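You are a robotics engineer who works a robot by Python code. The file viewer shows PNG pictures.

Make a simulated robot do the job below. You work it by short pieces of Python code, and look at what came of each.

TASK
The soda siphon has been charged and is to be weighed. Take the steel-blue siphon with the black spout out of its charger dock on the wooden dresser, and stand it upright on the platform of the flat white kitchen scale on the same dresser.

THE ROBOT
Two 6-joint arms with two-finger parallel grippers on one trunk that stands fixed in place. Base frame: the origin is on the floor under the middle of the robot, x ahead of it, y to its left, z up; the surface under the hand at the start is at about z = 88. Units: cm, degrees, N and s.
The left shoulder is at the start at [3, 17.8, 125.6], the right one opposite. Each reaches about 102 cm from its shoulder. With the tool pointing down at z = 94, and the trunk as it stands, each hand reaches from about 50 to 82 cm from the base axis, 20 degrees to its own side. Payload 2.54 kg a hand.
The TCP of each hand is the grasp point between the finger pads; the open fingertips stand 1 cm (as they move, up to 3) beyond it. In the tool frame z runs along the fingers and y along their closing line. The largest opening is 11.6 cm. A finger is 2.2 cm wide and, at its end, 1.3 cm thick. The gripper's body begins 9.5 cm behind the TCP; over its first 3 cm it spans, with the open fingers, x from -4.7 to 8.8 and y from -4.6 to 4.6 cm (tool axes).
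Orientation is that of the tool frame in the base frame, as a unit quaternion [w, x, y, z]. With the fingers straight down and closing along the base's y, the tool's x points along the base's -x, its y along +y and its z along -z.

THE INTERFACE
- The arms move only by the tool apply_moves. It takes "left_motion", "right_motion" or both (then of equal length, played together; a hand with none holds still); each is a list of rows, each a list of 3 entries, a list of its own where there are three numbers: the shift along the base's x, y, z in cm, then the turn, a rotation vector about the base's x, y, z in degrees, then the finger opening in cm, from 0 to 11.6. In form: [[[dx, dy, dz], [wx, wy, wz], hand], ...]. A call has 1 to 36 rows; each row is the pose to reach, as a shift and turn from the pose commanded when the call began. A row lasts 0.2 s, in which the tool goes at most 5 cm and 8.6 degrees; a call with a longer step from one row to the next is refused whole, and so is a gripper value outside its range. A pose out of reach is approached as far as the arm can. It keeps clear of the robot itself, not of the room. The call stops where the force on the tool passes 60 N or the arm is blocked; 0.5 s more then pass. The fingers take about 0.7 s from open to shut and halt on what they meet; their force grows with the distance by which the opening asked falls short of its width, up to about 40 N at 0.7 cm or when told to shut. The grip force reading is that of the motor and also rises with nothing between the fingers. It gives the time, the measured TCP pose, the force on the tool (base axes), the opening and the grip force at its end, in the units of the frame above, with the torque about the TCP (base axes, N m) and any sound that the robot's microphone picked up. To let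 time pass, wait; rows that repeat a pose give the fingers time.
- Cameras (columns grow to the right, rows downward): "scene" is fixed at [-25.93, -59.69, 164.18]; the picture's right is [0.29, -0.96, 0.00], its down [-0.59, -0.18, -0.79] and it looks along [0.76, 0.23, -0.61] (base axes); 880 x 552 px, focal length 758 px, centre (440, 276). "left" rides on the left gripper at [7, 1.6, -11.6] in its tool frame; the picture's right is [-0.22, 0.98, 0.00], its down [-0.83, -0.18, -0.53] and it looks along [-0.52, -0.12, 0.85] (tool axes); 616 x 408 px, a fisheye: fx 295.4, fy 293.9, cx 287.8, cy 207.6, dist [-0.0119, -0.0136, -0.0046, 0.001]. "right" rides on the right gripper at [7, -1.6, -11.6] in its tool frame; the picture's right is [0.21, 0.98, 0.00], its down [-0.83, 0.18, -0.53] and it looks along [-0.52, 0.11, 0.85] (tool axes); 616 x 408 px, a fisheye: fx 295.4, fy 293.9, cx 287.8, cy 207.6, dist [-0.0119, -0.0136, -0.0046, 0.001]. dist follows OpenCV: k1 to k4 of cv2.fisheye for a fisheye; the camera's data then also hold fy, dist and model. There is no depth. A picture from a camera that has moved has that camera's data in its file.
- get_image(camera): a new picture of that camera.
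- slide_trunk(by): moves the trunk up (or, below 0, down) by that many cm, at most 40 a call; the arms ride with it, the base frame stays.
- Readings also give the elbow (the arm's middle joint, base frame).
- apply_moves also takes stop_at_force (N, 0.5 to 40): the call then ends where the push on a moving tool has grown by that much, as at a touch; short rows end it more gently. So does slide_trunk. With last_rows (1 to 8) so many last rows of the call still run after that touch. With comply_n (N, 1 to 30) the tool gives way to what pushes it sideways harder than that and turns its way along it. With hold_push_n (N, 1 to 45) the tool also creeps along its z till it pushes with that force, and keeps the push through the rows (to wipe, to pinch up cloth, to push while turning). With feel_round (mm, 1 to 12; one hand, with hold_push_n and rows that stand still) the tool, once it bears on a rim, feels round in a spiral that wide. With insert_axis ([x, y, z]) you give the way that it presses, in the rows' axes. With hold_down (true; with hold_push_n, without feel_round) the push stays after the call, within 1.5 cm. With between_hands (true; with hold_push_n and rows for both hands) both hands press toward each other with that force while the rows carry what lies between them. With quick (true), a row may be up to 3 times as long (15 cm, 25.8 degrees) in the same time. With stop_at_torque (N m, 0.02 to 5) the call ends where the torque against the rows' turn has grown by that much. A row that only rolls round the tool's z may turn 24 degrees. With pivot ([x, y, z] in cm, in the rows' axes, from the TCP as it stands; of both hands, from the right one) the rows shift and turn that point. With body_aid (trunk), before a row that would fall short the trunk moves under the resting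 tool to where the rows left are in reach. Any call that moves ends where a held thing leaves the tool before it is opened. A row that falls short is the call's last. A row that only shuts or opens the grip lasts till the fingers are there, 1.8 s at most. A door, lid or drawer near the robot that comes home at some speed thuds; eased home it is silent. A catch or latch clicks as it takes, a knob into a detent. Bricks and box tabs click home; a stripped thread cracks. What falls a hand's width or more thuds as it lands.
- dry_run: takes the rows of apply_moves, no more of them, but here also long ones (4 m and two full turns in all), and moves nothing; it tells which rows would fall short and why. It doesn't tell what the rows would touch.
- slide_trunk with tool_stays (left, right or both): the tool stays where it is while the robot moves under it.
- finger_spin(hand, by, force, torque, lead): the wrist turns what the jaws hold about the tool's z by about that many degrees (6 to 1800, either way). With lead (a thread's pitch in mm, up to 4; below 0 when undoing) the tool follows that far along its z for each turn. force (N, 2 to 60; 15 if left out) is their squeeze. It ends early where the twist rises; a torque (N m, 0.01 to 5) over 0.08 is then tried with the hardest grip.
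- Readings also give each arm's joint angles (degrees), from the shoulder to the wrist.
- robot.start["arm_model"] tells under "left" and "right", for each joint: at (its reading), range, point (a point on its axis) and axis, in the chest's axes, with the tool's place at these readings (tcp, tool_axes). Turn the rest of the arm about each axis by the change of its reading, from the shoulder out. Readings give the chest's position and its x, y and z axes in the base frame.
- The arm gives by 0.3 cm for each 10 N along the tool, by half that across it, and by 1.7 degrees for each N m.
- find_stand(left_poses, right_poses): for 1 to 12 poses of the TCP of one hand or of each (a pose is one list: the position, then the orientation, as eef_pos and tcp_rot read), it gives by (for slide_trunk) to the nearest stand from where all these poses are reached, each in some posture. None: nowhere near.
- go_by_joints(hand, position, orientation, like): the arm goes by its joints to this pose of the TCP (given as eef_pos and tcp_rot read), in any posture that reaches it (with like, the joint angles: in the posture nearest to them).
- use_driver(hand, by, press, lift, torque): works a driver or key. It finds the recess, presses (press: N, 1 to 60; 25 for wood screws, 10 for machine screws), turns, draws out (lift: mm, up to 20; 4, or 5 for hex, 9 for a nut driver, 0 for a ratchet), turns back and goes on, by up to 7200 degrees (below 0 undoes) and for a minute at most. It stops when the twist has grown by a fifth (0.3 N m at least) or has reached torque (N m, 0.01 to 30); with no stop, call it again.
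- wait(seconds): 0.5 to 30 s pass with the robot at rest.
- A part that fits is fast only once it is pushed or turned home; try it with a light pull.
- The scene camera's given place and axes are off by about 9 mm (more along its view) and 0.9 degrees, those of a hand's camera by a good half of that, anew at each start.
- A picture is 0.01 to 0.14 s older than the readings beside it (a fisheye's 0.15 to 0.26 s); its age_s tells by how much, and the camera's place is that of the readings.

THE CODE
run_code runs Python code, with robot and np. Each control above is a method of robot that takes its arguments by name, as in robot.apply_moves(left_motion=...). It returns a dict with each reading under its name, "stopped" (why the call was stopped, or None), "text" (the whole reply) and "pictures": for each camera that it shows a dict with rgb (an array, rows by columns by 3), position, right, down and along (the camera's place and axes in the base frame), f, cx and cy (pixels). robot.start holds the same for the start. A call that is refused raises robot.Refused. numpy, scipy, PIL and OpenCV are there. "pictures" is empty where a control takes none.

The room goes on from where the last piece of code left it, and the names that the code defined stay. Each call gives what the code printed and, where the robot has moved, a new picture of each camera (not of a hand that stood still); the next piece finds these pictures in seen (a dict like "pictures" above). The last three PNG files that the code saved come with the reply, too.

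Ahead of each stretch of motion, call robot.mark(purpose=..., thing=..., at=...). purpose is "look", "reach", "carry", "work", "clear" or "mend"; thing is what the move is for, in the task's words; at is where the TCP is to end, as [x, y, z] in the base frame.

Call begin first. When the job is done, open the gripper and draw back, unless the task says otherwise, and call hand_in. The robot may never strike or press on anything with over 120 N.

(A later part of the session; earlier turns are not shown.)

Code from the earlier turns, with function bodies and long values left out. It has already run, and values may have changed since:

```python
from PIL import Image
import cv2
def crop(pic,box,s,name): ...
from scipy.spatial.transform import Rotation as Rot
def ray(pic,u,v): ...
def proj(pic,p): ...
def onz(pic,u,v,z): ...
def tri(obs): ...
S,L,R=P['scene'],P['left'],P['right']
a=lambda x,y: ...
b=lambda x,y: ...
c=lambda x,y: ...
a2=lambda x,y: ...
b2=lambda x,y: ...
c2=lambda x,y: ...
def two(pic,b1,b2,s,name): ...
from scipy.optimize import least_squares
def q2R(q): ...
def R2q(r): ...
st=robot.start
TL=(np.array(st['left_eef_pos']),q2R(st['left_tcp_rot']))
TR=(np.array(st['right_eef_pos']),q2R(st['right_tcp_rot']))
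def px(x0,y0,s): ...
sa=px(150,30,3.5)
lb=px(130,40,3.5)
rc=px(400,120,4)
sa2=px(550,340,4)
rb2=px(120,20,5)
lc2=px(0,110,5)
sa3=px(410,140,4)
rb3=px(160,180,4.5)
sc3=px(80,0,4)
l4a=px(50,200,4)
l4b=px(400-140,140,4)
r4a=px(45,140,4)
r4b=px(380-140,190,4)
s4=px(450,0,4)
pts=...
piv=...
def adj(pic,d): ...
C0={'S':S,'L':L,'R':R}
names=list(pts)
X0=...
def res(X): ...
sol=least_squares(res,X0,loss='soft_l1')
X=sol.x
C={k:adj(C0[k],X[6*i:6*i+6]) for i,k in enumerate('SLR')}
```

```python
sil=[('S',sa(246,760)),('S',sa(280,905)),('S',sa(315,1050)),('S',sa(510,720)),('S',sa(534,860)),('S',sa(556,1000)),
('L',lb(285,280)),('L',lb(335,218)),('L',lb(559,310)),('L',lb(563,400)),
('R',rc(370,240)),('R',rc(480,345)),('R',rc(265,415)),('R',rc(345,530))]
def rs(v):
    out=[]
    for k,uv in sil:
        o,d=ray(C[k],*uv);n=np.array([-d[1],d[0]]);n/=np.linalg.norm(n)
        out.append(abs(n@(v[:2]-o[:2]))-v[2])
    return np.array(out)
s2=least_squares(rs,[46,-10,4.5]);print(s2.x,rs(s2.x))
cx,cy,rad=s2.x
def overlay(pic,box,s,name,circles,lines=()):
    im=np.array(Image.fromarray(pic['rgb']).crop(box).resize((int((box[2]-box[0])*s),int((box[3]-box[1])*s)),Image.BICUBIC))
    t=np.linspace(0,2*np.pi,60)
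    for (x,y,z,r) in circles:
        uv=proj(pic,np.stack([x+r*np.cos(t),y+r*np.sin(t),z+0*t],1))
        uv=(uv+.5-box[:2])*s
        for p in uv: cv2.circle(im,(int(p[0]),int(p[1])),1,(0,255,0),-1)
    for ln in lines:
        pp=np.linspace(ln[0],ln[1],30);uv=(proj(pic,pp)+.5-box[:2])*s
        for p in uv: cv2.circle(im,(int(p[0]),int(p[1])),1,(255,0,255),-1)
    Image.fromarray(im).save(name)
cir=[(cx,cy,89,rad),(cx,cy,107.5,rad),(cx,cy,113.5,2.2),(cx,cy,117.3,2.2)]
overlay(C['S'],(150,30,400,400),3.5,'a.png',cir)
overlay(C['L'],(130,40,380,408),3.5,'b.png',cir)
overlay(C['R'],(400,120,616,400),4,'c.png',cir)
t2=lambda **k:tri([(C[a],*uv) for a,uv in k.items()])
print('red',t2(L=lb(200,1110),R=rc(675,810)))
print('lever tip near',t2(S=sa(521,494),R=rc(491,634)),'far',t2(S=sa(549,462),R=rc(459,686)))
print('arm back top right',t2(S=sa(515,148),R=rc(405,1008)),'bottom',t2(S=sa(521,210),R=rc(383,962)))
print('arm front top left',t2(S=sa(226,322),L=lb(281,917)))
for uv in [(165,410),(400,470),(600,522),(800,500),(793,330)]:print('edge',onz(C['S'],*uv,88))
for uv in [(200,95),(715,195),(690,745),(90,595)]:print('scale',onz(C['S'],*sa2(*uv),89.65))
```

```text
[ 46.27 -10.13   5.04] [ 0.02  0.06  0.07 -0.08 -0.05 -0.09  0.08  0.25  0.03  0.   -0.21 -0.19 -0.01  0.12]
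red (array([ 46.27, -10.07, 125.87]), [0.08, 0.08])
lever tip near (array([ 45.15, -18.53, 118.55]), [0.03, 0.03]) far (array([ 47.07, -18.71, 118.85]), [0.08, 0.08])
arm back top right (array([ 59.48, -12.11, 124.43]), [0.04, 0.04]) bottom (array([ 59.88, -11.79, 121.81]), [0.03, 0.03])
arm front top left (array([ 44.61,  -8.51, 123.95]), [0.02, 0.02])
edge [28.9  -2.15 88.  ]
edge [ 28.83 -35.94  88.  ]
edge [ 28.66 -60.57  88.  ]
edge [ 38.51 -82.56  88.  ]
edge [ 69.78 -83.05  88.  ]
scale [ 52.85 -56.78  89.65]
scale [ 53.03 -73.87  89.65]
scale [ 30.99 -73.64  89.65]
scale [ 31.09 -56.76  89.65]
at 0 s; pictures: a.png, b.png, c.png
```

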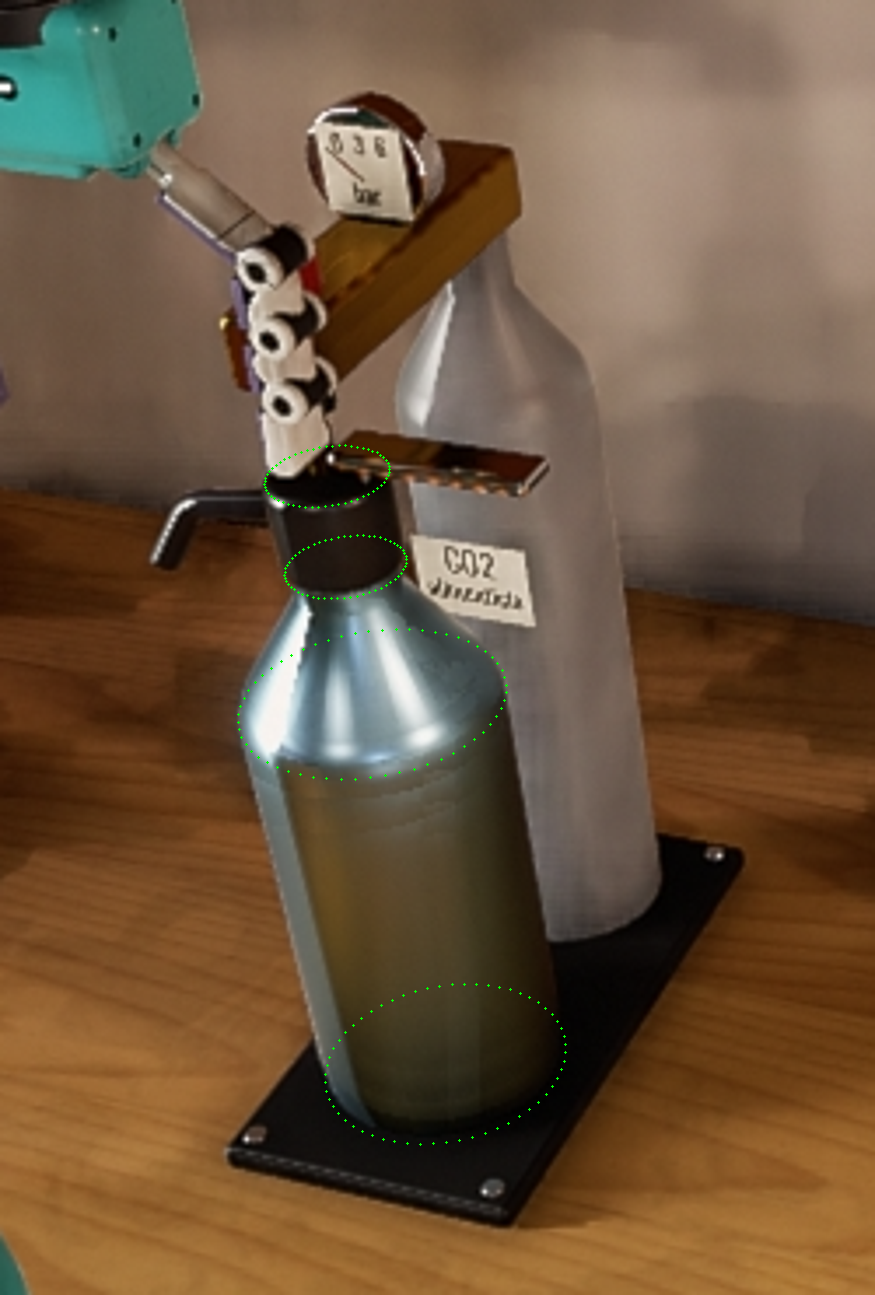

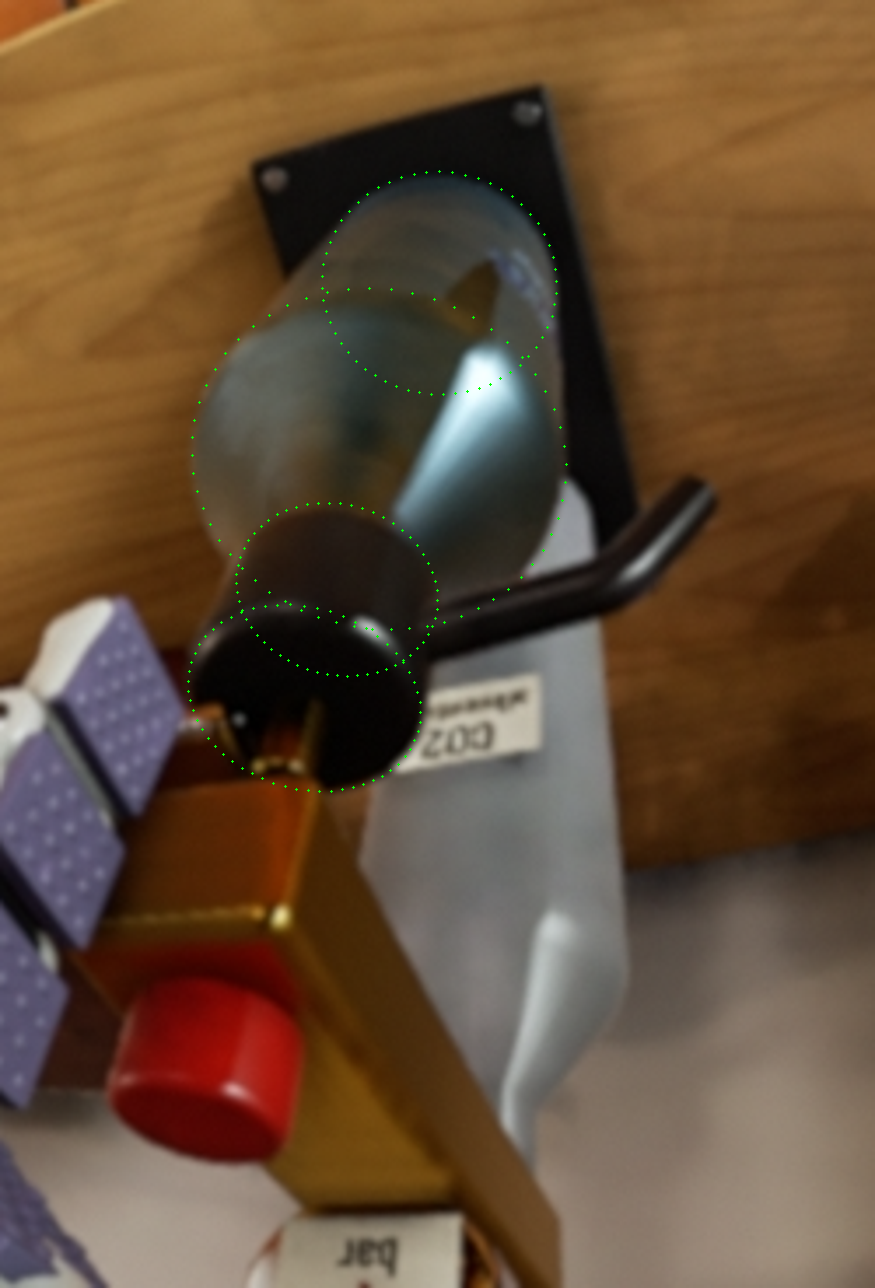

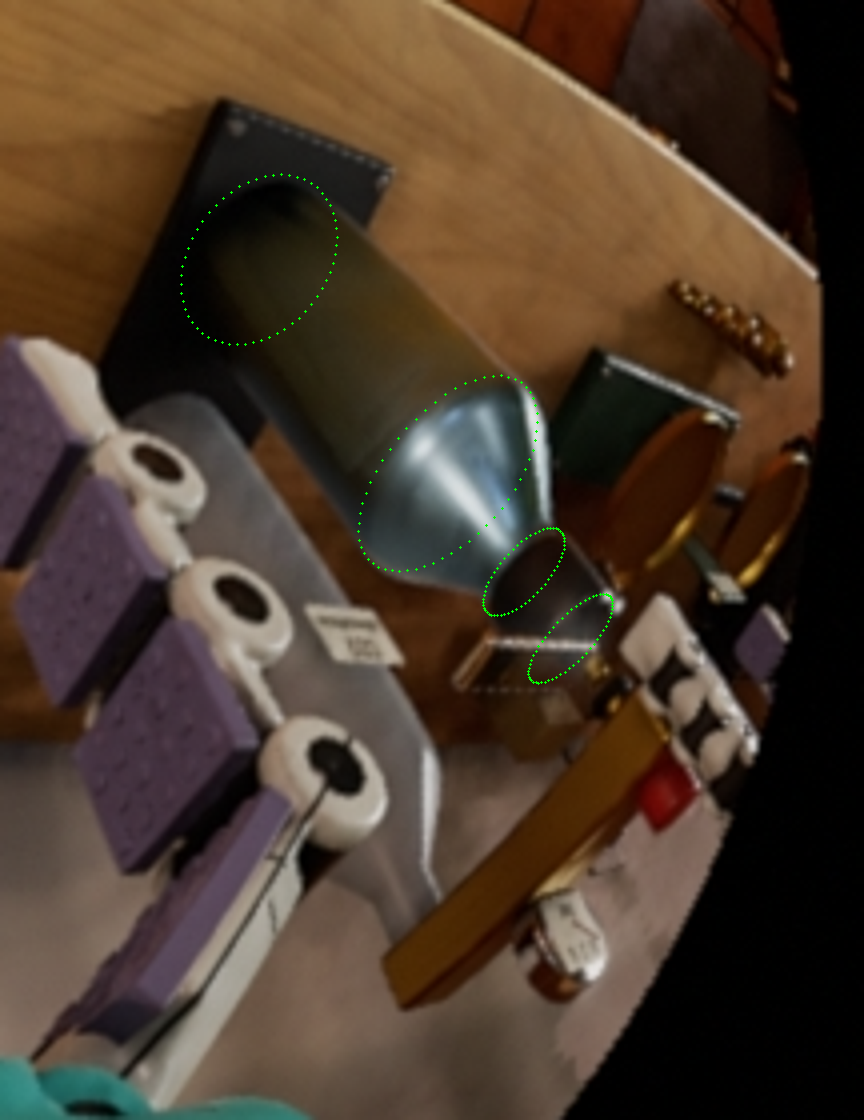

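```python
AX=np.array([cx,cy])
sil_b=sil
sil=[('S',sa(598,400)),('S',sa(628,620)),('S',sa(659,860)),('S',sa(397,420)),('L',lb(603,640)),('L',lb(622,870)),('L',lb(362,850)),('R',rc(240,440)),('R',rc(420,720))]
s3=least_squares(rs,[58,-10,4]);print(s3.x,rs(s3.x));CO=s3.x
def ori(yaw,pitch=0,up=True):
    z=np.array([np.cos(np.radians(yaw))*np.cos(np.radians(pitch)),np.sin(np.radians(yaw))*np.cos(np.radians(pitch)),-np.sin(np.radians(pitch))])
    y=np.cross(z,[0,0,1. if up else -1.]);y/=np.linalg.norm(y);x=np.cross(y,z)
    return Rot.from_matrix(np.stack([x,y,z],1))
def ik(p,r,dz=0,sh=(3,-17.8,125.6)):
    z=r.apply([0,0,1]);w=np.array(p)-24.5*z-np.array(sh)-[0,0,dz]
    az=np.arctan2(w[1],w[0]);rr=np.hypot(w[0],w[1])-10;d=np.hypot(rr,w[2]);di=np.arctan2(rr,w[2])
    al=np.arccos((35.4**2+d*d-32.6**2)/(2*35.4*d));be=np.arccos((32.6**2+d*d-35.4**2)/(2*32.6*d))
    er=np.array([np.cos(az),np.sin(az),0]);et=np.array([-np.sin(az),np.cos(az),0])
    return np.degrees([-az,di-al,di+be,np.arctan2(z@et,-z[2]),np.arccos(z@er)])
for yaw in(50,55,60,65):
  for pitch in (0,15):
    r=ori(yaw,pitch);z=r.apply([0,0,1]);g=np.array([*AX,103.5])+0.6*z
    tip=g+r.apply([0,7.1,1]);kn=g+r.apply([0,8,-1.6])
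    r2=ori(12,pitch);e=np.array([42.8,-65.3,104.2])
    print(yaw,pitch,'clear',round(np.linalg.norm(tip[:2]-CO[:2])-CO[2],1),round(np.linalg.norm(kn[:2]-CO[:2])-CO[2],1),ik(g,r,-24),ik(g-10*z,r,-24),
      robot.find_stand(right_poses=[[*map(float,g),*R2q(r)],[*map(float,g-10*z),*R2q(r)],[*map(float,e),*R2q(r2)]])['text'])
for uv in [(466,78),(470,130),(495,40),(520,205)]:print(onz(C['L'],*uv,88.5))
print(onz(C['L'],484,120,98))
```

```text
[ 58.78 -10.11   4.03] [-0.04  0.03  0.03 -0.01 -0.   -0.01 -0.02 -0.    0.03]
50 0 clear 2.9 5.2 [ 20.88  19.16 165.35  90.    70.88] [ 40.44  17.97 167.07  90.    90.44] by: -30.0
50 15 clear 2.9 5.1 [ 19.41   3.62 146.69  74.03  70.15] [ 38.1   -5.15 138.94  74.99  88.16] by: -20.0
55 0 clear 2.4 4.5 [ 21.95  20.66 163.29  90.    76.95] [ 40.16  20.13 164.    90.    95.16] by: -30.0
55 15 clear 2.4 4.4 [ 20.53   6.38 146.22  74.53  76.03] [ 38.04  -0.26 139.33  74.98  92.94] by: -20.0
60 0 clear 1.9 3.8 [ 22.59  22.26 161.2   90.    82.59] [ 39.5   22.41 161.01  90.    99.5 ] by: -30.0
60 15 clear 2.0 3.7 [ 21.23   9.06 145.52  74.83  81.54] [ 37.58   4.17 139.08  74.87  97.32] by: -20.0
65 0 clear 1.6 3.1 [ 22.88  23.94 159.1   90.    87.88] [ 38.55  24.77 158.08  90.   103.55] by: -30.0
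65 15 clear 1.6 3.1 [ 21.58  11.67 144.63  74.97  86.7 ] [ 36.8    8.25 138.35  74.69 101.39] by: -20.0
[44.54 25.13 88.5 ]
[53.98 25.79 88.5 ]
[37.69 32.53 88.5 ]
[73.68 42.87 88.5 ]
[48.77 21.97 98.  ]
at 0 s; pictures: scene
```

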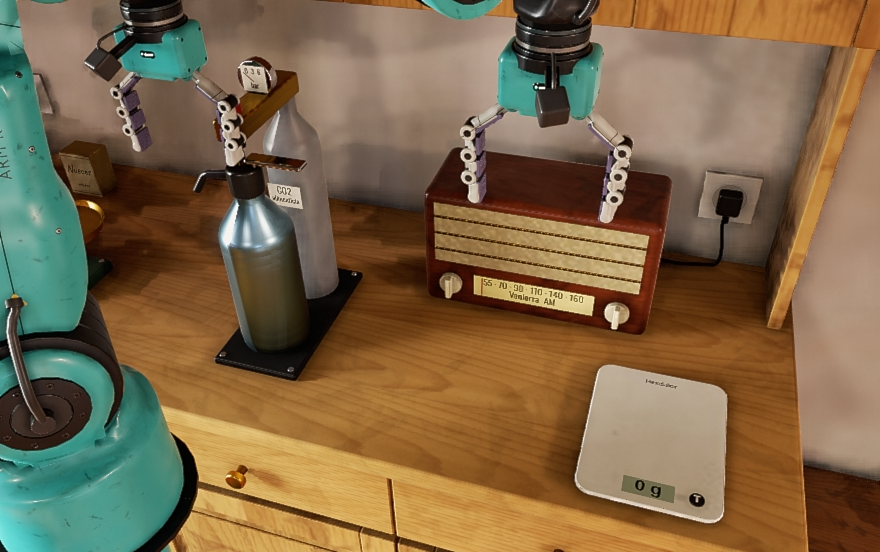

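```python
YAW,PITCH=58,15
RG=ori(YAW,PITCH);ZG=RG.apply([0,0,1])
G=np.array([*AX,103.5])+0.6*ZG
PRE=G-15*ZG
def ease(n,a=0.25):
    t=np.linspace(0,1,2001);v=np.minimum(1,np.minimum(t,1-t)/a);v=.5-.5*np.cos(np.pi*v)
    s=np.cumsum(v);s=(s-s[0])/(s[-1]-s[0]);return np.interp(np.arange(1,n+1)/n,t,s)
def rows(dp,dr,w,n,a=0.25):
    return [[[float(x) for x in np.array(dp)*s],[float(x) for x in np.array(dr)*s],float(w)] for s in ease(n,a)]
dp=PRE+[0,0,20]-TR[0];dr=np.degrees((RG*TR[1].inv()).as_rotvec())
print(G,PRE,dp,dr,np.linalg.norm(dr))
n=23
rr=rows(dp,dr,11.6,n,0.2)
ll=[]
for s in list(ease(12,.4))+[1]*(n-12):
    ll.append([[float(-4*(1-(1-s)**2)),float(11*s),float(8*s)],[0,0,0],11.6])
print(robot.dry_run(left_motion=ll,right_motion=rr)['text'])
for r_ in rr[::2]: print(ik(TR[0]+r_[0],Rot.from_rotvec(np.radians(r_[1]))*TR[1]))
```

```text
[ 46.57  -9.64 103.34] [ 38.89 -21.93 107.23] [ 1.54 27.44  2.33] [  77.65   43.18 -101.23] 134.6929540333725
right hand would fall short: row 11, 12, 13, 14, 15, 16, 17, 18 (row 11: joint 5 at its end (1 is at the shoulder); short by 1.3 cm and 8.0 degrees; another posture of the arm reaches the last pose; with body_aid the robot looks for a place from which the rows are in reach)
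[ 42.61   9.86 109.85   0.14  90.25]
[ 42.19  11.07 109.53   1.58  93.92]
[ 41.8   13.67 109.52   6.02 101.68]
[ 42.03  15.94 110.71  12.52 108.98]
[ 42.73  17.43 113.16  20.66 114.84]
[ 43.7   18.01 116.85  30.23 118.87]
[ 44.79  17.67 121.65  40.74 120.65]
[ 45.8   16.47 127.35  51.36 119.9 ]
[ 46.52  14.48 133.7   61.1  116.53]
[ 46.68  11.74 140.35  69.19 110.61]
[ 46.2    9.29 145.07  73.78 104.83]
[ 46.02   8.76 145.98  74.56 103.53]
at 0 s; pictures: scene
```

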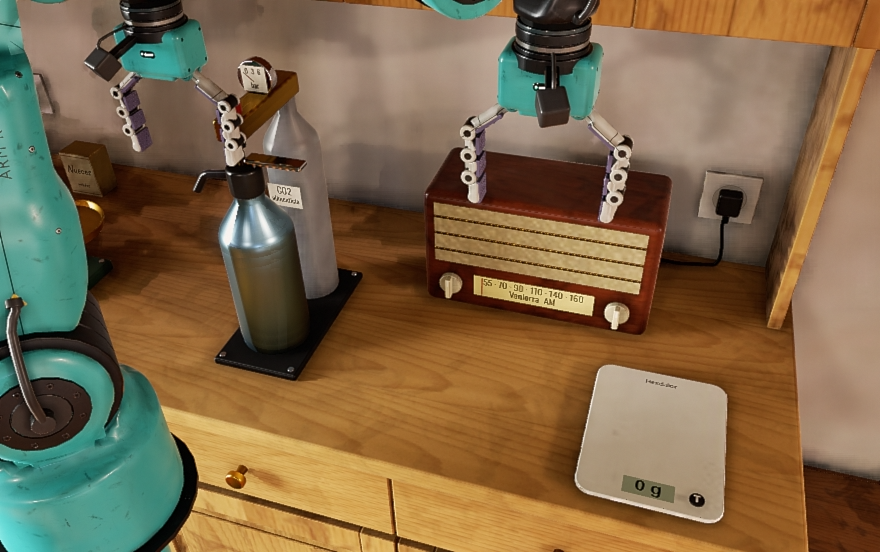

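```python
z0=TR[1].apply([0,0,1]);axs=np.cross(z0,ZG);ang=np.arccos(z0@ZG);axs/=np.linalg.norm(axs)
sw=Rot.from_rotvec(axs*ang);tw=((sw*TR[1]).inv()*RG).as_rotvec();print(np.degrees(tw))
n=23;rr=[]
for s in ease(n,0.2):
    r=Rot.from_rotvec(axs*ang*s)*TR[1]*Rot.from_rotvec(tw*s)
    rr.append([(dp*s).tolist(),np.degrees((r*TR[1].inv()).as_rotvec()).tolist(),11.6])
print(max(np.degrees((Rot.from_rotvec(np.radians(a_[1]))*Rot.from_rotvec(np.radians(b_[1])).inv()).magnitude()) for a_,b_ in zip(rr[1:],rr)))
print(robot.dry_run(left_motion=ll,right_motion=rr)['text'])
for r_ in rr[::2]: print(ik(TR[0]+r_[0],Rot.from_rotvec(np.radians(r_[1]))*TR[1]))
```

```text
[  0.    -0.   121.95]
7.777023110720831
every row is in reach
[ 42.66   9.77 109.87   0.24  90.11]
[ 43.22   8.95 109.92   3.49  90.75]
[ 44.51   7.27 110.53  10.84  92.45]
[ 45.86   5.74 111.97  18.72  94.58]
[ 47.08   4.53 114.25  26.57  96.92]
[ 48.07   3.69 117.37  34.45  99.3 ]
[ 48.73   3.28 121.37  42.44 101.5 ]
[ 48.95   3.43 126.27  50.57 103.27]
[ 48.61   4.31 132.15  58.89 104.34]
[ 47.58   6.15 139.08  67.31 104.43]
[ 46.32   8.25 144.77  73.37 103.75]
[ 46.02   8.76 145.98  74.56 103.53]
at 0 s; pictures: scene
```

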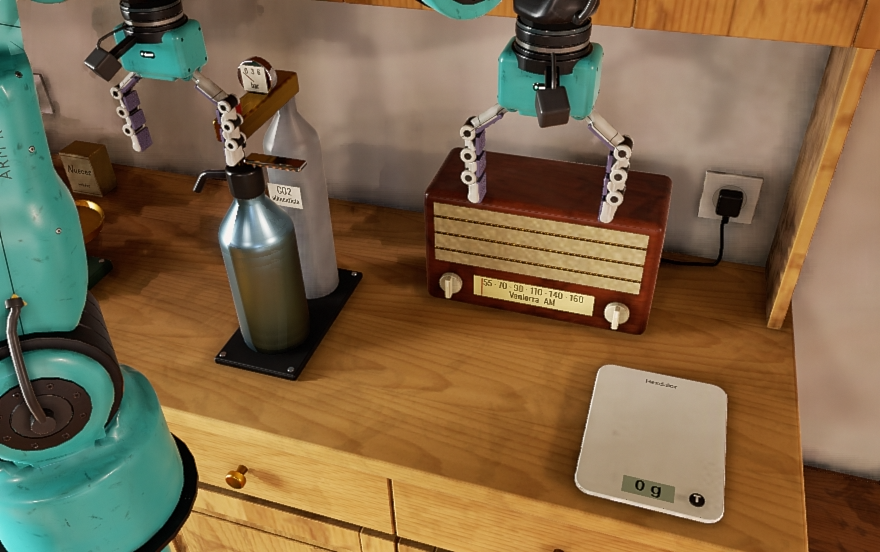

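```python
robot.mark(purpose="reach",thing="steel-blue siphon with the black spout",at=G.round(1).tolist())
r1=robot.apply_moves(left_motion=ll,right_motion=rr)
print(r1['text'])
```

```text
t: 5.9
left_eef_pos: [38.66, 6.25, 129.3]
left_tcp_rot: [0.0, -0.001, 1.0, 0.001]
left_force: [0.9, 0.6, 0.1]
left_ft_torque: [0.02, 0.02, -0.01]
left_grip_width: 11.6
left_finger_force: 0.1
left_joint angles: [-17.9, -7.6, 0.0, 101.9, 0.0, 90.0, 17.9]
left_elbow: [-1.4, 19.2, 161.09]
right_eef_pos: [38.78, -21.71, 127.29]
right_tcp_rot: [-0.296, 0.693, 0.387, 0.531]
right_force: [0.6, 0.9, 0.0]
right_ft_torque: [-0.03, 0.0, 0.03]
right_grip_width: 11.59
right_finger_force: 0.2
right_joint angles: [46.0, 7.6, 0.0, 145.2, 74.5, 103.8, 86.1]
right_elbow: [6.4, -21.34, 160.54]
left joints allow a turn about the tool's z of: [190.0, -150.0]
right joints allow a turn about the tool's z of: [80.0, -250.0]
trunk travel left (down, up): [-30.4, 23.6]
chest position: [0.25, 0.0, 125.62]
chest axes: [[1.0, 0.0, -0.0014], [0.0, 1.0, 0.0006], [0.0014, -0.0006, 1.0]]
at 6 s; pictures: scene, right, left
```

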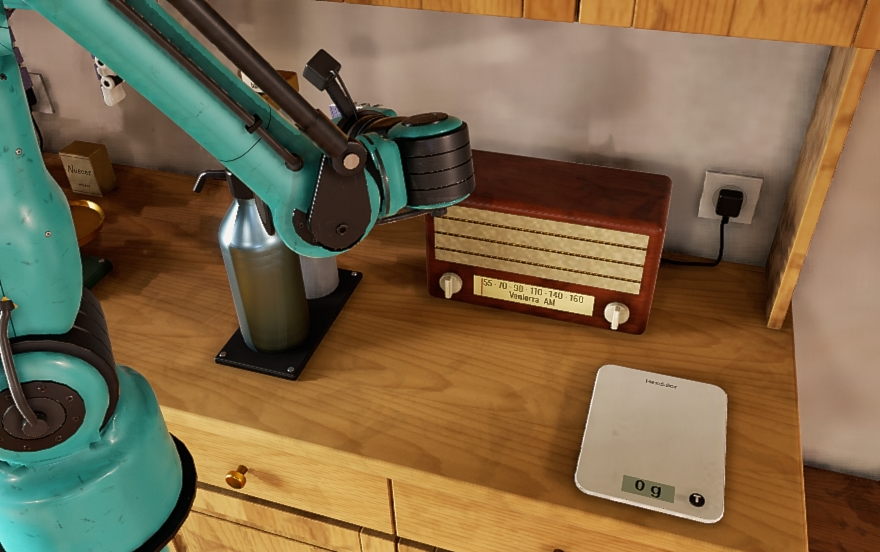

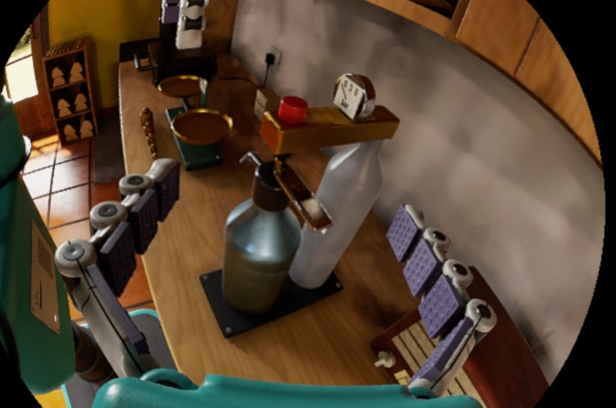

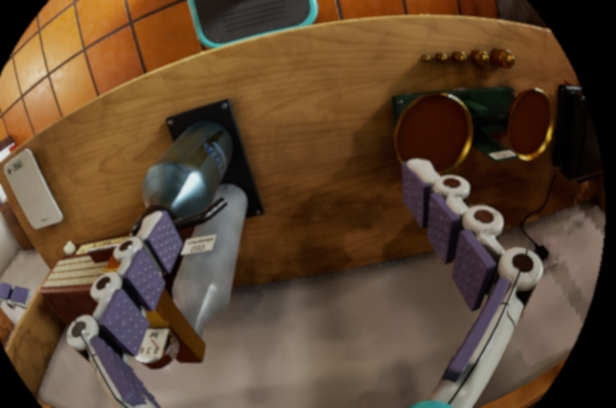

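```python
def handcam(pic,k):
    # carry the start's fitted mount offset over to a new picture
    B0=np.stack([C0[k][a] for a in('right','down','along')],1);B1=np.stack([C[k][a] for a in('right','down','along')],1)
    B=np.stack([pic[a] for a in('right','down','along')],1);o=dict(pic)
    o['position']=np.array(pic['position'])+B@B0.T@(C[k]['position']-C0[k]['position'])
    Bn=B@B0.T@B1
    o['right'],o['down'],o['along']=Bn.T
    return o
P1=dict(seen)
R1=handcam(seen['right'],'R');L1=handcam(seen['left'],'L')
ims=[robot.get_image(camera='right')['pictures']['right']['rgb'].astype(float) for _ in range(4)]
R1['rgb']=(255*(np.mean(ims,0)/255)**0.65).astype(np.uint8)
crop(R1,(235,90,345,240),8,'a.png')
cir=[(cx,cy,89.1,rad),(cx,cy,107.8,rad),(cx,cy,113.7,2.2),(cx,cy,117.5,2.2)]
overlay(R1,(180,60,420,350),4,'b.png',cir)
for z in np.arange(117,122.1,.5):print(z,(proj(R1,[cx,cy,z])[0]+.5-[235,90])*8)
crop(R,(525,265,580,320),16,'c.png')
for z in np.arange(117,122.1,.5):print(z,(proj(C['R'],[cx,cy,z])[0]+.5-[525,265])*16)
```

```text
117.0 [381.8  706.15]
117.5 [389.04 678.36]
118.0 [396.43 649.99]
118.5 [403.99 621.02]
119.0 [411.73 591.45]
119.5 [419.63 561.27]
120.0 [427.71 530.47]
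120.5 [435.97 499.04]
121.0 [444.41 466.98]
121.5 [453.03 434.29]
122.0 [461.84 400.95]
117.0 [272.62 217.06]
117.5 [297.33 253.5 ]
118.0 [322.01 290.3 ]
118.5 [346.65 327.44]
119.0 [371.25 364.93]
119.5 [395.79 402.77]
120.0 [420.26 440.93]
120.5 [444.64 479.43]
121.0 [468.93 518.25]
121.5 [493.11 557.39]
122.0 [517.16 596.84]
at 6 s; pictures: a.png, b.png, c.png
```

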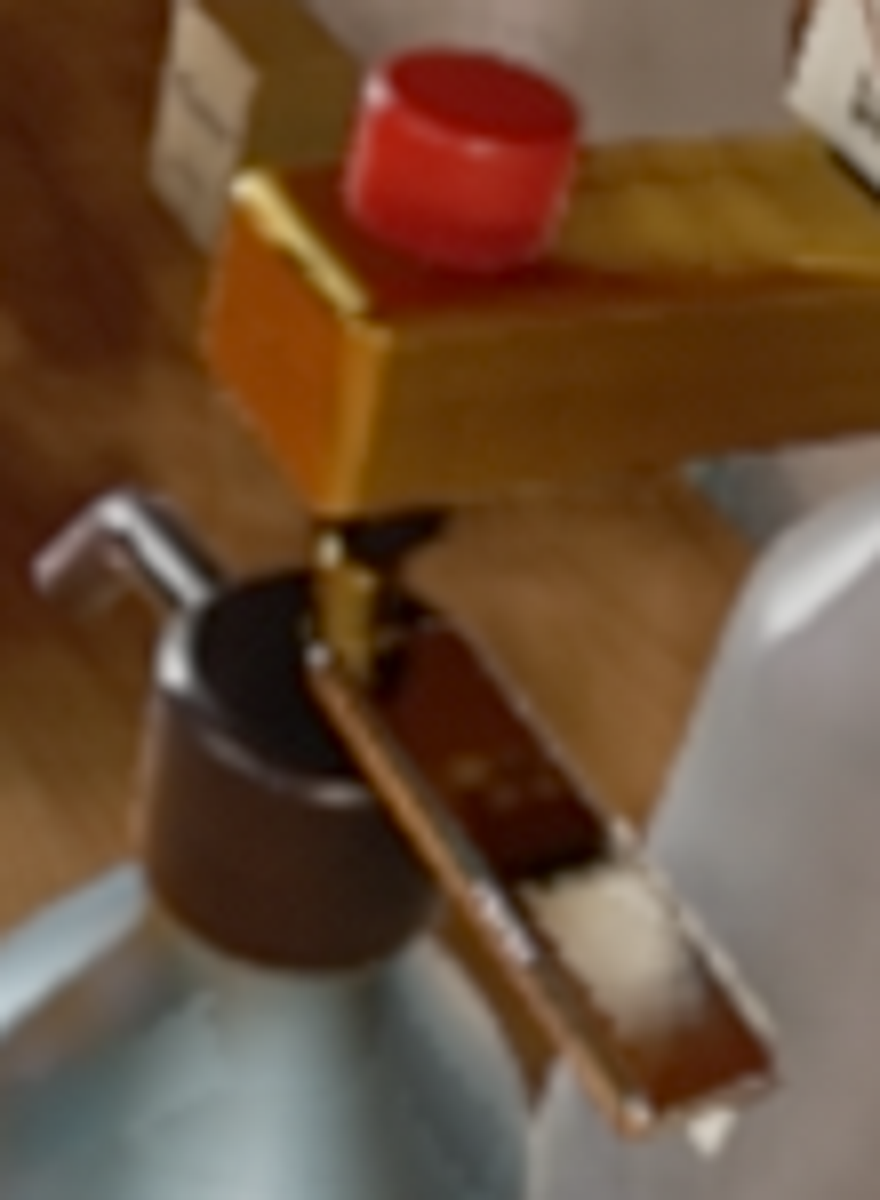

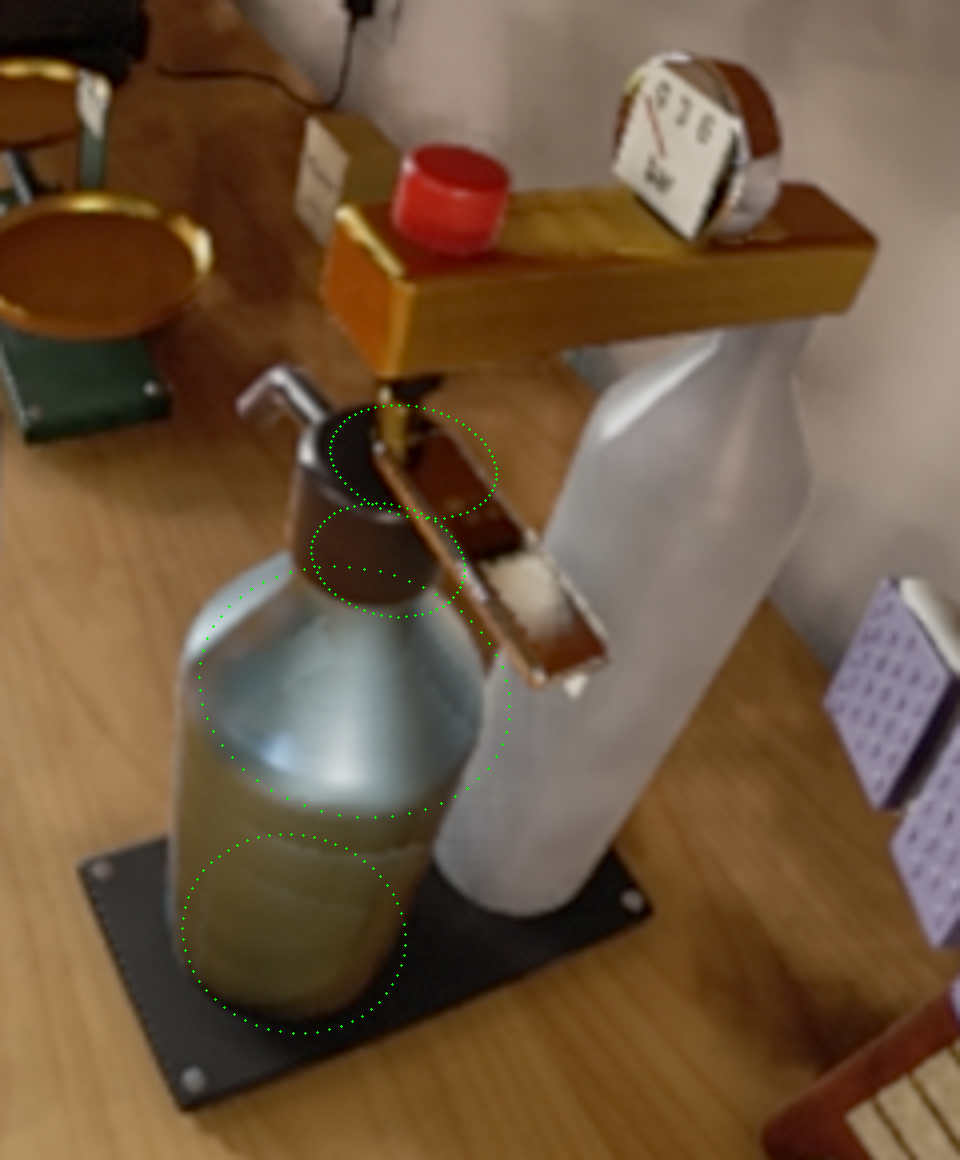

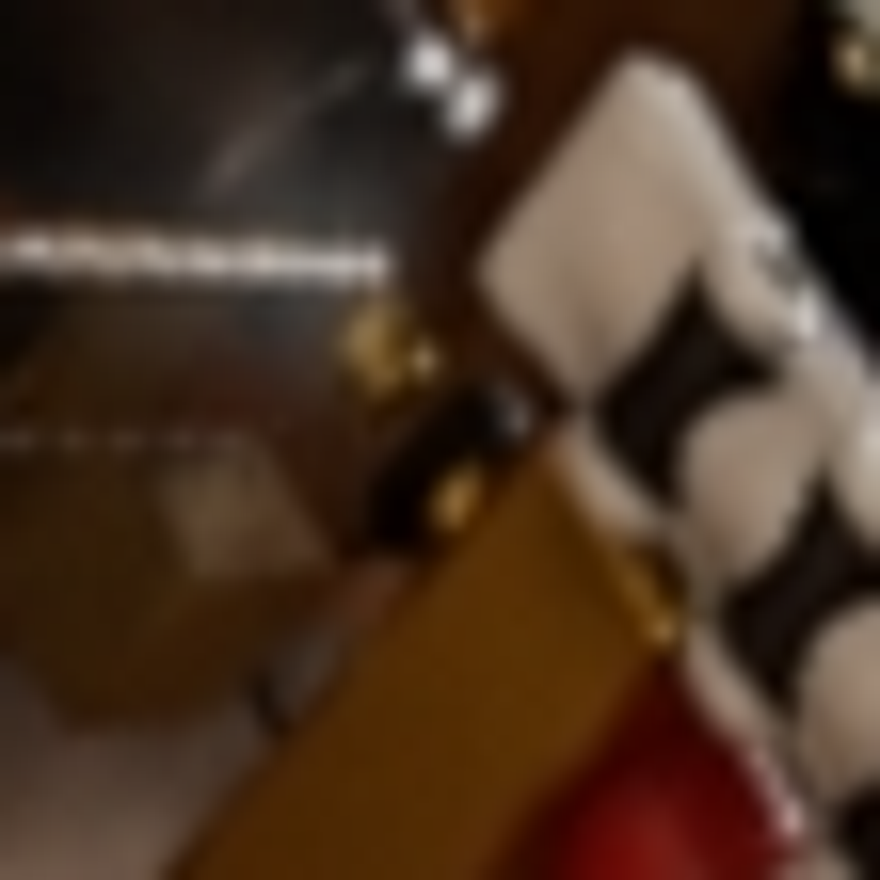

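```python
robot.mark(purpose="reach",thing="steel-blue siphon with the black spout",at=G.round(1).tolist())
r2=robot.slide_trunk(by=-20)
print(r2['text'])
```

```text
t: 9.0
left_eef_pos: [38.64, 6.27, 109.38]
left_tcp_rot: [0.0, -0.001, 1.0, 0.001]
left_force: [-0.5, -0.8, -0.3]
left_ft_torque: [-0.02, -0.01, 0.0]
left_grip_width: 11.6
left_finger_force: 0.0
left_joint angles: [-18.0, -7.5, 0.0, 101.8, 0.0, 90.0, 17.9]
left_elbow: [-1.52, 19.25, 140.8]
right_eef_pos: [38.86, -21.72, 107.27]
right_tcp_rot: [-0.296, 0.693, 0.387, 0.531]
right_force: [0.8, 0.5, 0.1]
right_ft_torque: [-0.02, 0.01, -0.03]
right_grip_width: 11.59
right_finger_force: 0.2
right_joint angles: [46.0, 7.5, 0.0, 145.2, 74.5, 103.8, 86.1]
right_elbow: [6.17, -21.25, 140.69]
trunk travel left (down, up): [-10.4, 43.6]
chest position: [0.21, -0.15, 105.48]
chest axes: [[1.0, 0.0, -0.0017], [0.0, 1.0, 0.0008], [0.0017, -0.0008, 1.0]]
at 9 s; pictures: scene, right, left
```

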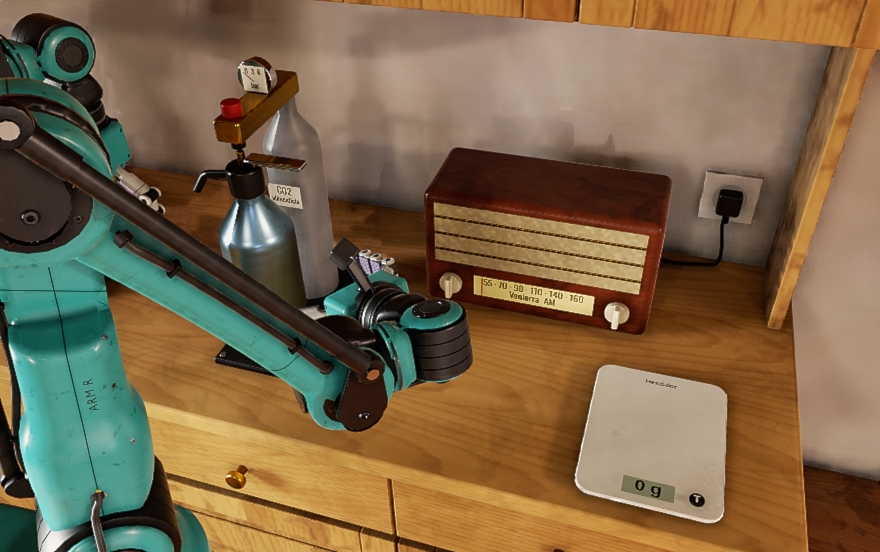

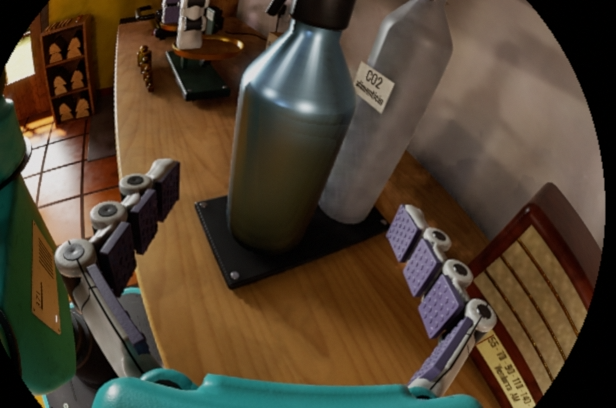

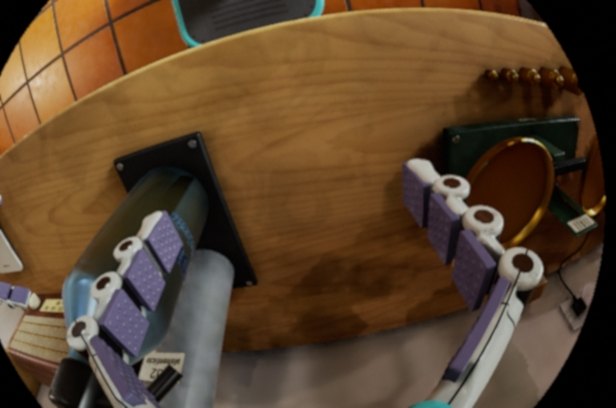

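```python
P2=dict(seen)
def avg(cam,n=4,g=0.7):
    ps=[robot.get_image(camera=cam)['pictures'][cam] for _ in range(n)]
    o=dict(ps[-1]);o['rgb']=(255*(np.mean([p['rgb'].astype(float) for p in ps],0)/255)**g).astype(np.uint8);return o
S2=avg('scene');R2raw=avg('right');L2raw=avg('left')
crop(S2,(205,115,285,195),12,'a.png')
for z in np.arange(117,122.1,.5):print(z,(proj(C['S'],[cx,cy,z])[0]+.5-[205,115])*12)
crop(R2raw,(180,0,460,300),4,'b.png')
crop(L2raw,(50,115,280,408),4,'c.png')
```

```text
117.0 [468.07 637.22]
117.5 [459.57 595.31]
118.0 [451.02 553.14]
118.5 [442.41 510.69]
119.0 [433.75 467.96]
119.5 [425.03 424.96]
120.0 [416.25 381.67]
120.5 [407.42 338.1 ]
121.0 [398.53 294.24]
121.5 [389.57 250.08]
122.0 [380.56 205.64]
at 9 s; pictures: a.png, b.png, c.png
```

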